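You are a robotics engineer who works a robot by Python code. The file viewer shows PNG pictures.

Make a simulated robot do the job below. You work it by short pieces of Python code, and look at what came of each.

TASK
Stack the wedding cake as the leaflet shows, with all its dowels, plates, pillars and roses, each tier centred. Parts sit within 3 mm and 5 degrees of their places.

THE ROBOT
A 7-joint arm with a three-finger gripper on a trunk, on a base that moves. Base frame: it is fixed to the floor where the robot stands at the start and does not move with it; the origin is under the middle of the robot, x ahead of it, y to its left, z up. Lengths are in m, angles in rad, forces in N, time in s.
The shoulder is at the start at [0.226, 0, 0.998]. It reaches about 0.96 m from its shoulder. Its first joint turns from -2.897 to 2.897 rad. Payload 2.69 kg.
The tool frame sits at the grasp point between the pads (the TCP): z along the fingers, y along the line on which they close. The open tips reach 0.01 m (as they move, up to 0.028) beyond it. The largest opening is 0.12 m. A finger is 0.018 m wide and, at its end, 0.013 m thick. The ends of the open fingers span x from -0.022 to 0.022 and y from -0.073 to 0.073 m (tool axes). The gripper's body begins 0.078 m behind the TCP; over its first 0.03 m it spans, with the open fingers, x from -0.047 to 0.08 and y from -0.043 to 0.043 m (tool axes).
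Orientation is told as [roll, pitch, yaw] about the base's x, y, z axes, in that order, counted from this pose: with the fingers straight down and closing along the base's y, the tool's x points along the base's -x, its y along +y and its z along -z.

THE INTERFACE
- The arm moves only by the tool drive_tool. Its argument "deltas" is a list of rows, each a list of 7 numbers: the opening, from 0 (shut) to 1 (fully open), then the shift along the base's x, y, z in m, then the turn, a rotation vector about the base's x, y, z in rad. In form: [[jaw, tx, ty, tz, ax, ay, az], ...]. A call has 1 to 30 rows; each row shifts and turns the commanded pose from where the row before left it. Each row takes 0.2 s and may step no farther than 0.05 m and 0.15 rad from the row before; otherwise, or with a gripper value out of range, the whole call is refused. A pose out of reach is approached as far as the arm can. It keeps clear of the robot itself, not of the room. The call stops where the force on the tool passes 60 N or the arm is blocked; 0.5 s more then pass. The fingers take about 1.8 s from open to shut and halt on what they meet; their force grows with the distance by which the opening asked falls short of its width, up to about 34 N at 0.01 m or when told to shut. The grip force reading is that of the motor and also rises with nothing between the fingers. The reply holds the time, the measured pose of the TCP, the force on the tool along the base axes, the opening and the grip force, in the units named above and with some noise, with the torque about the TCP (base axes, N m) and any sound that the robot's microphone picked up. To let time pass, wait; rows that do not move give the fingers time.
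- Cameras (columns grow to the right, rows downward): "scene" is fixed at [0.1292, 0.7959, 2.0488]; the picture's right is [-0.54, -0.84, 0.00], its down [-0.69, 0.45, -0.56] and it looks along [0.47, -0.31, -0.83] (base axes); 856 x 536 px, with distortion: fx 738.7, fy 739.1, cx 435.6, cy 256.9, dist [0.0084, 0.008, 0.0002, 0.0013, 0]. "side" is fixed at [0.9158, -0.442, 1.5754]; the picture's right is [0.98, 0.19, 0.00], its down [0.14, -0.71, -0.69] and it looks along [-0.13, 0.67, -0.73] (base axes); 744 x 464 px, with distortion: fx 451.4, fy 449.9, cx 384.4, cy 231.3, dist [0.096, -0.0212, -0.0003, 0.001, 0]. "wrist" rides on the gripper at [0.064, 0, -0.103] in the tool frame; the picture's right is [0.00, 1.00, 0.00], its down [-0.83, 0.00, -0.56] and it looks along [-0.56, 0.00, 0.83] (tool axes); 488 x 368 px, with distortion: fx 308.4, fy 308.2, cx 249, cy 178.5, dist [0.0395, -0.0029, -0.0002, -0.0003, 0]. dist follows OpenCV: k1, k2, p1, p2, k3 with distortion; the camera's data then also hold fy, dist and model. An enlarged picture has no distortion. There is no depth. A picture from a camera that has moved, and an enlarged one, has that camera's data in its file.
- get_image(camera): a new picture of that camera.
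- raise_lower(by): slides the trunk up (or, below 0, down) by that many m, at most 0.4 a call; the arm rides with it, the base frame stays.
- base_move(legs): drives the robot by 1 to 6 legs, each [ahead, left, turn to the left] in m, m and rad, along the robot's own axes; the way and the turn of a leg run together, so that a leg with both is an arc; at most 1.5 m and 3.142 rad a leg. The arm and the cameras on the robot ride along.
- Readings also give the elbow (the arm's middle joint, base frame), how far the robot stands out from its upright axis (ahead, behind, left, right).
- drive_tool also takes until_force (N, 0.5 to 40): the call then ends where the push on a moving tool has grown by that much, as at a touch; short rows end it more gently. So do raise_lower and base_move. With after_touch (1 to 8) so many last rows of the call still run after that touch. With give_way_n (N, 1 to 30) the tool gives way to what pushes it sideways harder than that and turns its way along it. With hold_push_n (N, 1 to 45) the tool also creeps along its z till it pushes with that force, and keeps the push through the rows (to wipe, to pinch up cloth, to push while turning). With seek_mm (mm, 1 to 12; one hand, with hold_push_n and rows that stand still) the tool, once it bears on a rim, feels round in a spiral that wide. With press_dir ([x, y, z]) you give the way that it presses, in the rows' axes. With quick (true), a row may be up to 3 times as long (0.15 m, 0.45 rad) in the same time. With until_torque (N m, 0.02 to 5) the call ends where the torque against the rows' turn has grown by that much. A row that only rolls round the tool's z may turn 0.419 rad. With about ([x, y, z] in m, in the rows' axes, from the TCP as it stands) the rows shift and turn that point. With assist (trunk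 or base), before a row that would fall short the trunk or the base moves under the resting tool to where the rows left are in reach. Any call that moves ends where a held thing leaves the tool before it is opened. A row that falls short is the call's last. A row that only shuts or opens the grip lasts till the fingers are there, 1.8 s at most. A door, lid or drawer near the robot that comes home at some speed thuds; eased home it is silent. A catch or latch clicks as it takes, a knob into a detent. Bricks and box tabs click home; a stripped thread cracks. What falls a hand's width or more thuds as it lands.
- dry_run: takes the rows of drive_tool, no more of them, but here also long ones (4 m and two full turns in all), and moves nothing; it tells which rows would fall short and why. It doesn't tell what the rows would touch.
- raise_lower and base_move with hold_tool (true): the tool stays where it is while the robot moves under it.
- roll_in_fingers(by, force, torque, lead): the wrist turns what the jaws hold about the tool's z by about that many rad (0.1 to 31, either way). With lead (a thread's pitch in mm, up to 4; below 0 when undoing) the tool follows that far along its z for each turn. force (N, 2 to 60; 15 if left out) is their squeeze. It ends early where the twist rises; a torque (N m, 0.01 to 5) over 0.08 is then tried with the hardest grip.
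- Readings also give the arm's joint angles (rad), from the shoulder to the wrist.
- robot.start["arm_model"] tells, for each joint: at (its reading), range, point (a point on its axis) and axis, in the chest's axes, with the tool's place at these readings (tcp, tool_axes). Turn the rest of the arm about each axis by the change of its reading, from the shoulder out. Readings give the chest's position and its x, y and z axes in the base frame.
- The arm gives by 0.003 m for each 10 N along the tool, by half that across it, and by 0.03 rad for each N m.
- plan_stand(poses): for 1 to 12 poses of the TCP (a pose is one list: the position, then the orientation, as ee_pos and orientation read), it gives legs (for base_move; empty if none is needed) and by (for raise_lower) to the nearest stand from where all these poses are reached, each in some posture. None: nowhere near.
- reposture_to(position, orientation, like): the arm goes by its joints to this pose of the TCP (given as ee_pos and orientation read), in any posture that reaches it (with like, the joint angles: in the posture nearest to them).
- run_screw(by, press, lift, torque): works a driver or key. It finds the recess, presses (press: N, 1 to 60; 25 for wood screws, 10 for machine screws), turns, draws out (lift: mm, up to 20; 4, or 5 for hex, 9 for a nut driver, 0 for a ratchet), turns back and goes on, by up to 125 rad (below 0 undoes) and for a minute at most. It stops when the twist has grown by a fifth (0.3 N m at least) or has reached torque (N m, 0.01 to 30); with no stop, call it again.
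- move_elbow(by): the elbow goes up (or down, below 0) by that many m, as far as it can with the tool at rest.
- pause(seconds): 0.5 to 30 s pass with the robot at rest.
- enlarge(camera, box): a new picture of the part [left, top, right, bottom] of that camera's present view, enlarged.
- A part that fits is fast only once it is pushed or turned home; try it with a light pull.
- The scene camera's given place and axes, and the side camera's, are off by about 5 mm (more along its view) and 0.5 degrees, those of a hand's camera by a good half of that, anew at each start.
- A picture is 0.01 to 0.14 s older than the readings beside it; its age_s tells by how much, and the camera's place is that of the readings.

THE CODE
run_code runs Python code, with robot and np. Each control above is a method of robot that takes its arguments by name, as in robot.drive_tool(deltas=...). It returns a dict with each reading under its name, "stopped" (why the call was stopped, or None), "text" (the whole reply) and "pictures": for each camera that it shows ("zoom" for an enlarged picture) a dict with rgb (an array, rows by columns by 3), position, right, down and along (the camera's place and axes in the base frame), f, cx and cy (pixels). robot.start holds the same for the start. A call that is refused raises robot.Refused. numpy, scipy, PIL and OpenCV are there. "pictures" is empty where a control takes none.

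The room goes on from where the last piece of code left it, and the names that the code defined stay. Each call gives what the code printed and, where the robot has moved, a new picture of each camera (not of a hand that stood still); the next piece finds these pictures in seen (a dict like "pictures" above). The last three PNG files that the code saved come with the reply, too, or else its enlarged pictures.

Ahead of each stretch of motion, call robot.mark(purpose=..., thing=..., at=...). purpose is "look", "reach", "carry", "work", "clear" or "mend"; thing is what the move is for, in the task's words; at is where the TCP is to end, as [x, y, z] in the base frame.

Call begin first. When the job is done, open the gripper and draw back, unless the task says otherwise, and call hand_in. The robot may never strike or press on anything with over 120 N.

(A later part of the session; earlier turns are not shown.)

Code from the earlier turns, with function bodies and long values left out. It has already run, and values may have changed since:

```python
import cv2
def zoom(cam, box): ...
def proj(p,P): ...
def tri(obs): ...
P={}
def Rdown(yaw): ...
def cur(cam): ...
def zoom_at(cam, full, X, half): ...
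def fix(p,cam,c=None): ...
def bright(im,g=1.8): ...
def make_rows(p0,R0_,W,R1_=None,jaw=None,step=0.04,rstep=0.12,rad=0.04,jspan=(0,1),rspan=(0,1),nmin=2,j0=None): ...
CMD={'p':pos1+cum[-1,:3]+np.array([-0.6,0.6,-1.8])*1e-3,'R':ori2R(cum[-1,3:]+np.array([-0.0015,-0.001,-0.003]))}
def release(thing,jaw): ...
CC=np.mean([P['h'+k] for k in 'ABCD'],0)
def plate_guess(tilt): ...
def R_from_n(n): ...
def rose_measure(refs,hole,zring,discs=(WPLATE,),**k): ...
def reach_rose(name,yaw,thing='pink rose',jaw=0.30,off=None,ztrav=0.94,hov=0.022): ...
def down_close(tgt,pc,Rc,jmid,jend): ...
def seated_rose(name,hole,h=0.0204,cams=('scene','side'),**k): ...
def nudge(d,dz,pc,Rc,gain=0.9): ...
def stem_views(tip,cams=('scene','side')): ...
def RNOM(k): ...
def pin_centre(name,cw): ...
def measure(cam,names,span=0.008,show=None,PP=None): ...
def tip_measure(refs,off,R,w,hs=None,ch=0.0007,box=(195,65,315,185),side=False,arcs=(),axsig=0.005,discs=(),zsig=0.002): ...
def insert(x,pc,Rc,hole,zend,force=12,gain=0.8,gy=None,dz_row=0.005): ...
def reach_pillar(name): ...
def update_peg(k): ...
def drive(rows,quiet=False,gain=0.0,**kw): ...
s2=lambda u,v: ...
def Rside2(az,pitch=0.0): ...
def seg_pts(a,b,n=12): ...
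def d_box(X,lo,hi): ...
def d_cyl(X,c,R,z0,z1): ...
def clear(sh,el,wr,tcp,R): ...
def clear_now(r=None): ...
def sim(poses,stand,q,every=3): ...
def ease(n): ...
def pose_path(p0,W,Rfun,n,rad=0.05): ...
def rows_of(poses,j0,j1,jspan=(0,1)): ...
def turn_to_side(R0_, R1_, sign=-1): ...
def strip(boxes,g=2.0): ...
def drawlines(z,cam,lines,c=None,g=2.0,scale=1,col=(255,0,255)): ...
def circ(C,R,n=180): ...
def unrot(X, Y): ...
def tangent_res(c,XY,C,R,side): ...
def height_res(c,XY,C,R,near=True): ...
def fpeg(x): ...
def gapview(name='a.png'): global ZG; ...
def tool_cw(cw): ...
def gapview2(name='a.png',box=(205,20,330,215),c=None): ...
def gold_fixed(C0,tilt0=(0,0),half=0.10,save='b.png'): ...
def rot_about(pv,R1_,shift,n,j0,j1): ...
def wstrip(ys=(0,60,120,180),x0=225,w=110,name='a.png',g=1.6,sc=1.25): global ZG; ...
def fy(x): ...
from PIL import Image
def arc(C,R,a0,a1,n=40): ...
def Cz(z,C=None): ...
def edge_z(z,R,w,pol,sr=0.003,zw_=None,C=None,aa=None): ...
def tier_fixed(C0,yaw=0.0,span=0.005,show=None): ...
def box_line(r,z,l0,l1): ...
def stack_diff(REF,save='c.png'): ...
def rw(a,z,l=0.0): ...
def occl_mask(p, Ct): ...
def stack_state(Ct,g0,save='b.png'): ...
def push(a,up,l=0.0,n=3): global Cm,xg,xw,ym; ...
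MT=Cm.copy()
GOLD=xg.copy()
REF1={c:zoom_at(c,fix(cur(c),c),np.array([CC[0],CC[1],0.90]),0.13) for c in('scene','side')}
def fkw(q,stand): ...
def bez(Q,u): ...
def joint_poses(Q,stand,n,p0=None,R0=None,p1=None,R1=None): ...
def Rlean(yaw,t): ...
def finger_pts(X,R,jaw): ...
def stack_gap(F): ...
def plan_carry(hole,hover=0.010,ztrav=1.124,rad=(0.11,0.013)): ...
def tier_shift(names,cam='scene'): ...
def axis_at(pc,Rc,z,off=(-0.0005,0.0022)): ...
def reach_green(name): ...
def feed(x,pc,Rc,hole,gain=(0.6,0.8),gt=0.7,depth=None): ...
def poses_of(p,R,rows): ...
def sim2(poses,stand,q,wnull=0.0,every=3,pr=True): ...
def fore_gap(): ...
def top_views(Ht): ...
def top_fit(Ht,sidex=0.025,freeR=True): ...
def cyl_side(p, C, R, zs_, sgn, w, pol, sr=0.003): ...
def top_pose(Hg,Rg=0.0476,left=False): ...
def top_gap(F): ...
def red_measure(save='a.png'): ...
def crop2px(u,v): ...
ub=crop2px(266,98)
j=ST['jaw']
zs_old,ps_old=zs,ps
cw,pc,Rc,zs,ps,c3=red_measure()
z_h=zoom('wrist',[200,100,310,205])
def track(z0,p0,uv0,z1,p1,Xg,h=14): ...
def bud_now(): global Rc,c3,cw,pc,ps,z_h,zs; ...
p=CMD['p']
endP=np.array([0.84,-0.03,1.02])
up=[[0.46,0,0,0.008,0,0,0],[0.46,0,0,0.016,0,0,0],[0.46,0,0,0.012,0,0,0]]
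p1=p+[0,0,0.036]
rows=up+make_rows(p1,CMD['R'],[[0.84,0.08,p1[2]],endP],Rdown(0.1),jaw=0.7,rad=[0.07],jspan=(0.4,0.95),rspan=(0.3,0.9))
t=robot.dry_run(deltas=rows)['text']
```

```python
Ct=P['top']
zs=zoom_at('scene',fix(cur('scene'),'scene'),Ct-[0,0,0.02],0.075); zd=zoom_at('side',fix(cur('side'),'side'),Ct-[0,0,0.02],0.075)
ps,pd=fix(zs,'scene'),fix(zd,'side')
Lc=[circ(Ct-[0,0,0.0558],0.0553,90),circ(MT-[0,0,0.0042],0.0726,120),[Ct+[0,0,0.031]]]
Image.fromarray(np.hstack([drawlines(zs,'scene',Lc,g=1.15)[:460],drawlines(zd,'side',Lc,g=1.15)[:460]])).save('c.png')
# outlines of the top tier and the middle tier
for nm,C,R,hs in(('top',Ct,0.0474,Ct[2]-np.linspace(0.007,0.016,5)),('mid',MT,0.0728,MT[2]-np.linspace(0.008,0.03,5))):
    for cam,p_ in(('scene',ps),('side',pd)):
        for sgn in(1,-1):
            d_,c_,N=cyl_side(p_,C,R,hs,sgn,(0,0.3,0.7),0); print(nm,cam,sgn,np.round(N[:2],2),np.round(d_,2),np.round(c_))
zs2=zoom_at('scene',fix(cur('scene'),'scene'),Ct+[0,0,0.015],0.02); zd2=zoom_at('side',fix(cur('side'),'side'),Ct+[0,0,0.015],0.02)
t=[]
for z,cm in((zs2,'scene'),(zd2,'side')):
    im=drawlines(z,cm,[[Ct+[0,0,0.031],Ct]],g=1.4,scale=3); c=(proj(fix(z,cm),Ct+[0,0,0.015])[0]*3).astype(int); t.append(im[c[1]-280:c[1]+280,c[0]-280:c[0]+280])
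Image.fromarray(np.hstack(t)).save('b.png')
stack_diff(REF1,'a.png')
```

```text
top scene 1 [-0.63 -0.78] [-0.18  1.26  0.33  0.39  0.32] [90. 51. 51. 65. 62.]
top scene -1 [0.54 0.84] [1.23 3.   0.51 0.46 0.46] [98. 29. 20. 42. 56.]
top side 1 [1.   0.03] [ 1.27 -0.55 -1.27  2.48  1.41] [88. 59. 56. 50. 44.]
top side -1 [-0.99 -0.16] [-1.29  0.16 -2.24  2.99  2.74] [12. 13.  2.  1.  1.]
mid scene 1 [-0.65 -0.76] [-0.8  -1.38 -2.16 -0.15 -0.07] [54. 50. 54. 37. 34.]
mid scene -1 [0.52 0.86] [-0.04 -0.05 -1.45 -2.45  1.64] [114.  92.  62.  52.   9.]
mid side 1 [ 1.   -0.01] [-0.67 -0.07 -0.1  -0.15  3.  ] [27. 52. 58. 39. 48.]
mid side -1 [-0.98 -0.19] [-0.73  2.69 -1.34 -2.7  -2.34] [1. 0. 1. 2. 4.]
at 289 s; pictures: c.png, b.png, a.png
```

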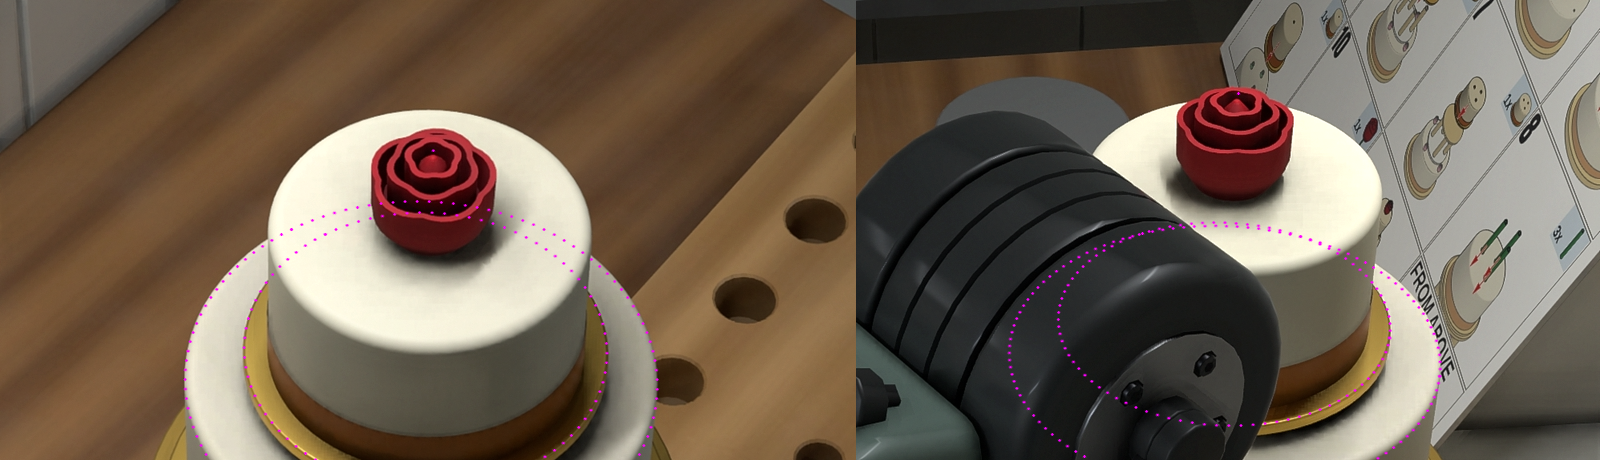

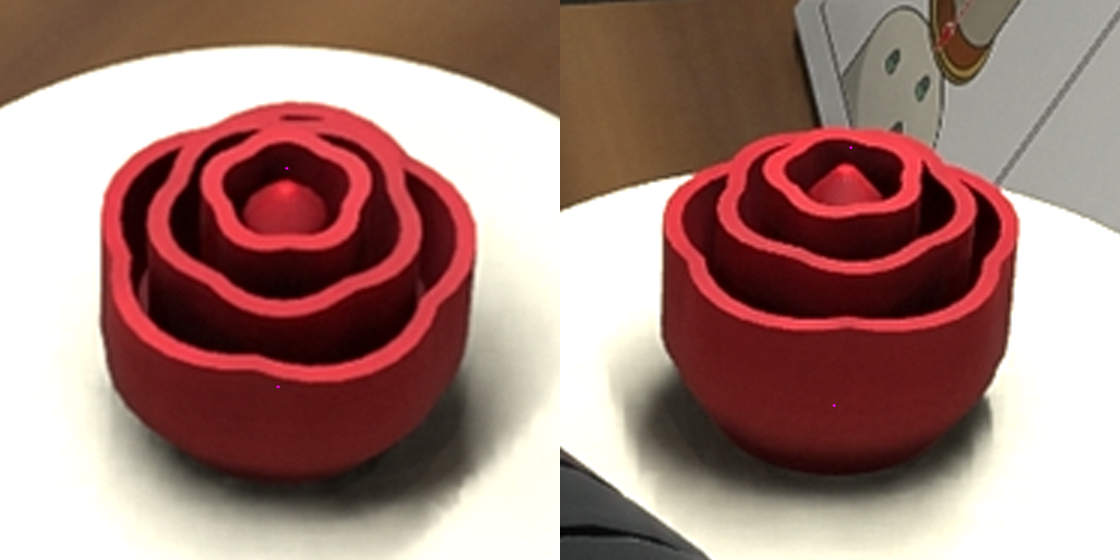

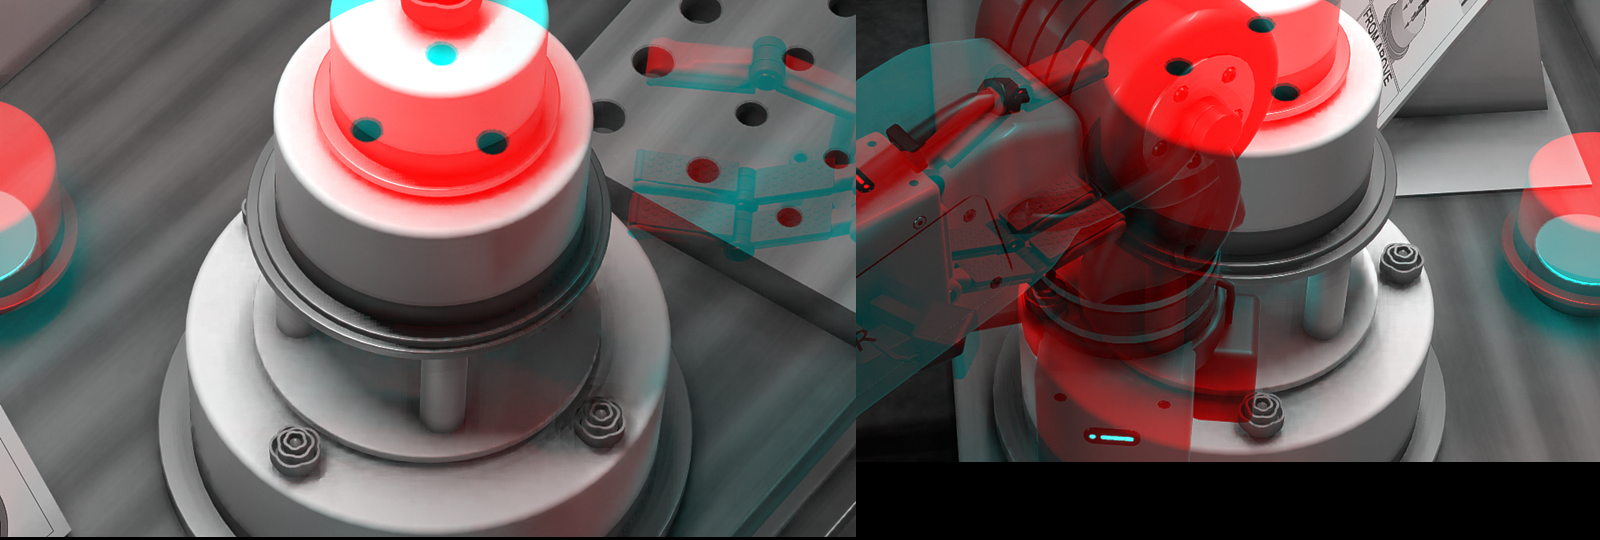

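```python
obs=[]
for z,cm,uv in((zs2,'scene',(286,184)),(zd2,'side',(284,167))):
    pf=fix(z,cm); c=(proj(pf,Ct+[0,0,0.015])[0]*3).astype(int); obs.append((pf,*(((np.array(uv)+c-280)+0.5)/3-0.5)))
Bf,res=tri(obs); print('bud - hole',np.round((Bf-Ct)*1e3,1),'bud - CC',np.round((Bf-CC)[:2]*1e3,1),np.round(np.array(res)*1e3,2))
# has the top tier moved since before the rose? compare the same enlarged view
z_now=zoom_at('scene',fix(cur('scene'),'scene'),Ct+[0,0,0.025],0.03)
a=zs_old['rgb'].astype(float).mean(2); b=z_now['rgb'].astype(float).mean(2); print(a.shape,b.shape)
Image.fromarray(np.clip(np.stack([a,b,b],2)*1.1,0,255).astype('uint8')).save('a.png')
xg,xw=stack_state(MT,GOLD,save='c.png'); print('gold-CC',np.round((xg-CC)[:2]*1e3,2),'white-CC',np.round((xw-CC)[:2]*1e3,2))
Image.fromarray(np.clip(np.stack([a,b,b],2)*1.1,0,255).astype('uint8')).save('a.png')
zl=zoom('scene',[95,150,385,435]); Image.fromarray(cv2.resize(bright(zl['rgb'],1.1),None,fx=1.6,fy=1.6,interpolation=cv2.INTER_CUBIC)).save('b.png')
```

```text
bud - hole [-0.3 -0.  28.8] bud - CC [-0.4  0.5] [0.23 0.23]
(537, 856) (537, 856)
gold shift [1.37 0.4  0.04] 0.07 white shift [ 0.2   0.27 -0.04] 0.12 tier-gold [-0.71  0.66 71.85]
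gold-CC [1.65 1.33] white-CC [0.68 0.21]
at 289 s; pictures: c.png, a.png, b.png
```

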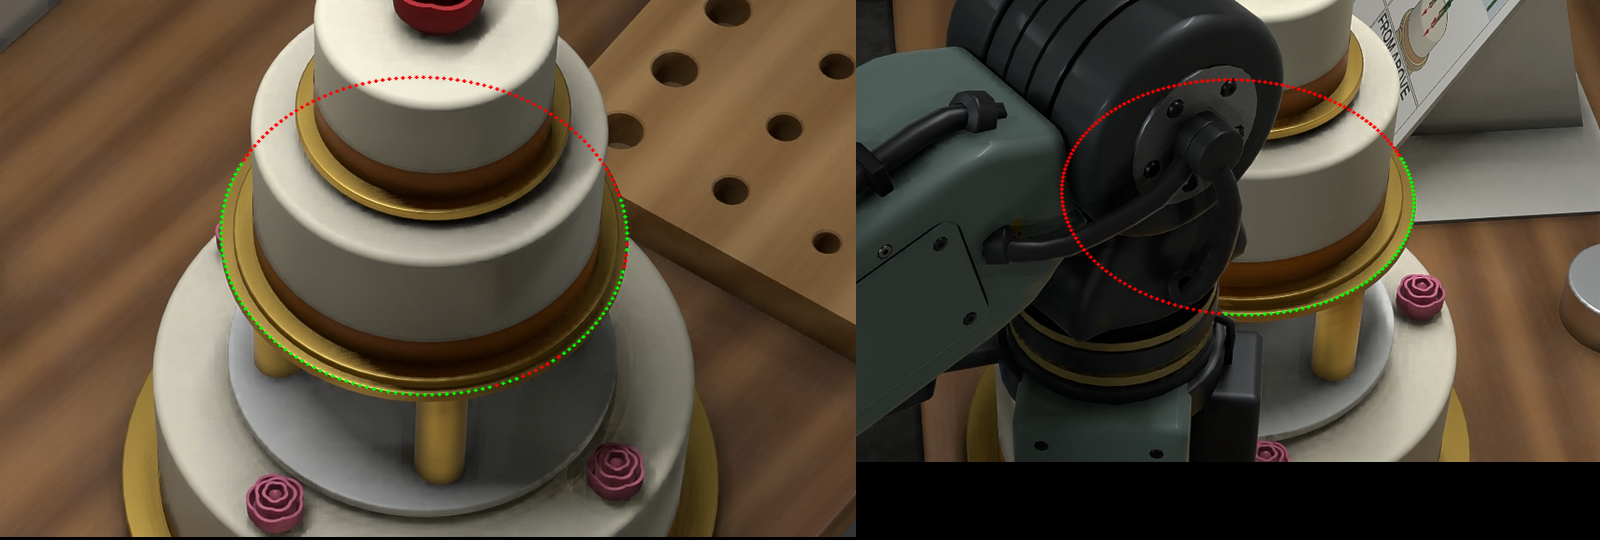

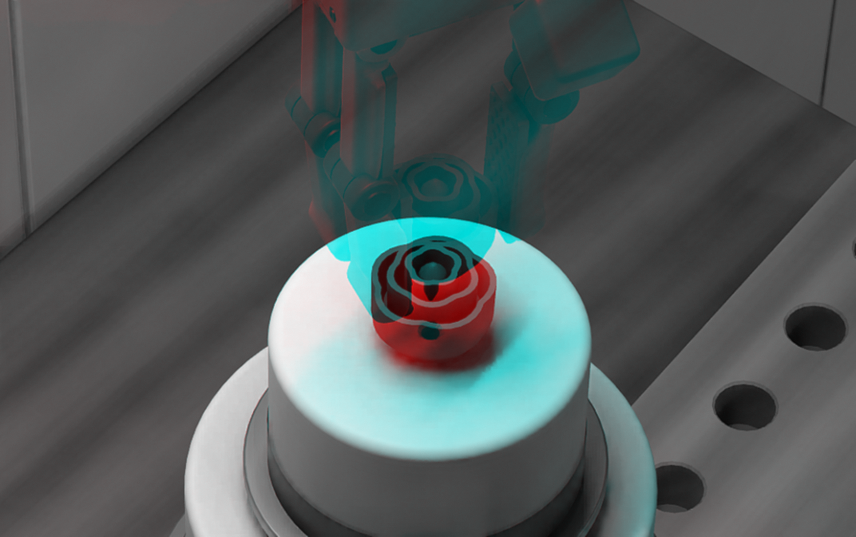

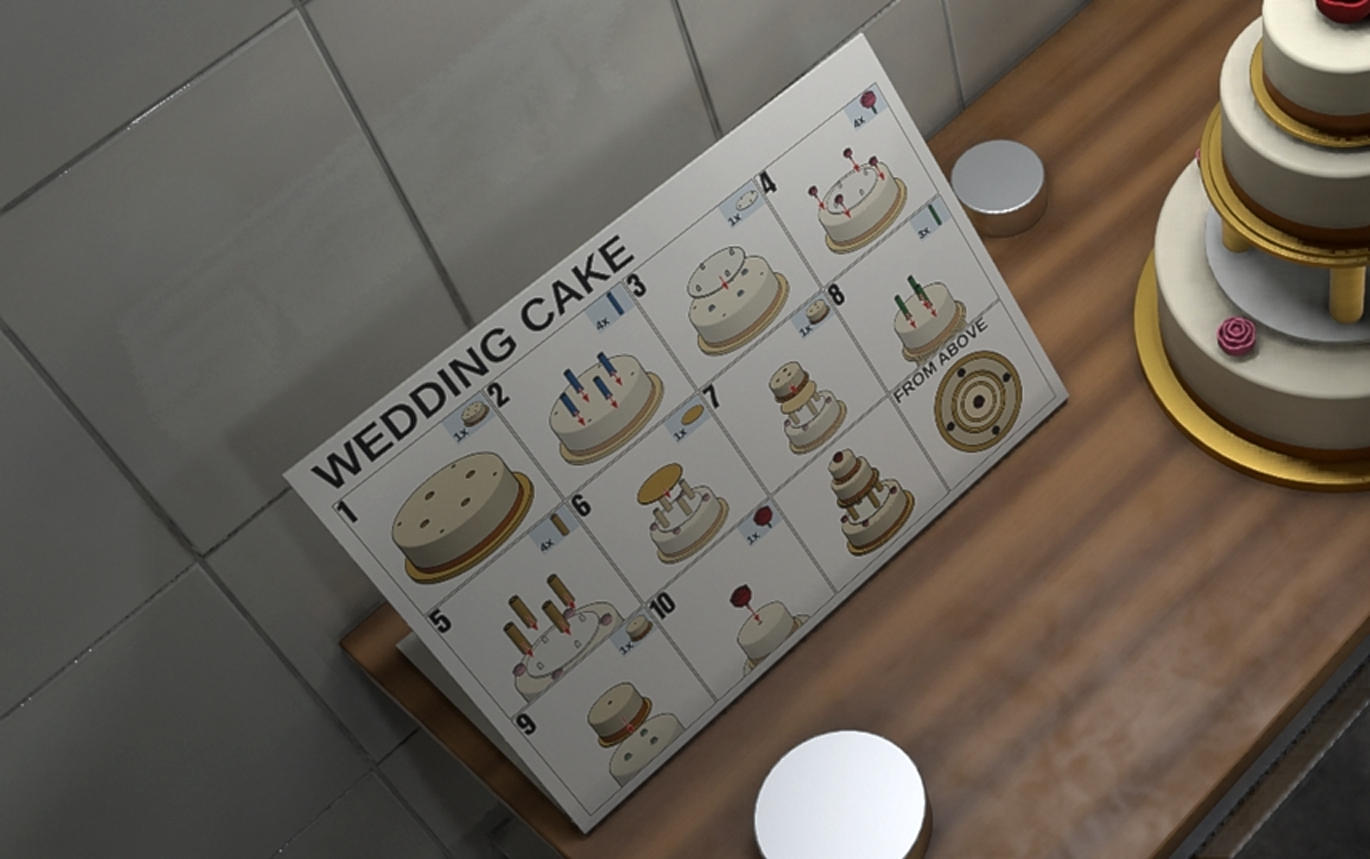

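Request:
hand_in()

```text
Handed in.
```

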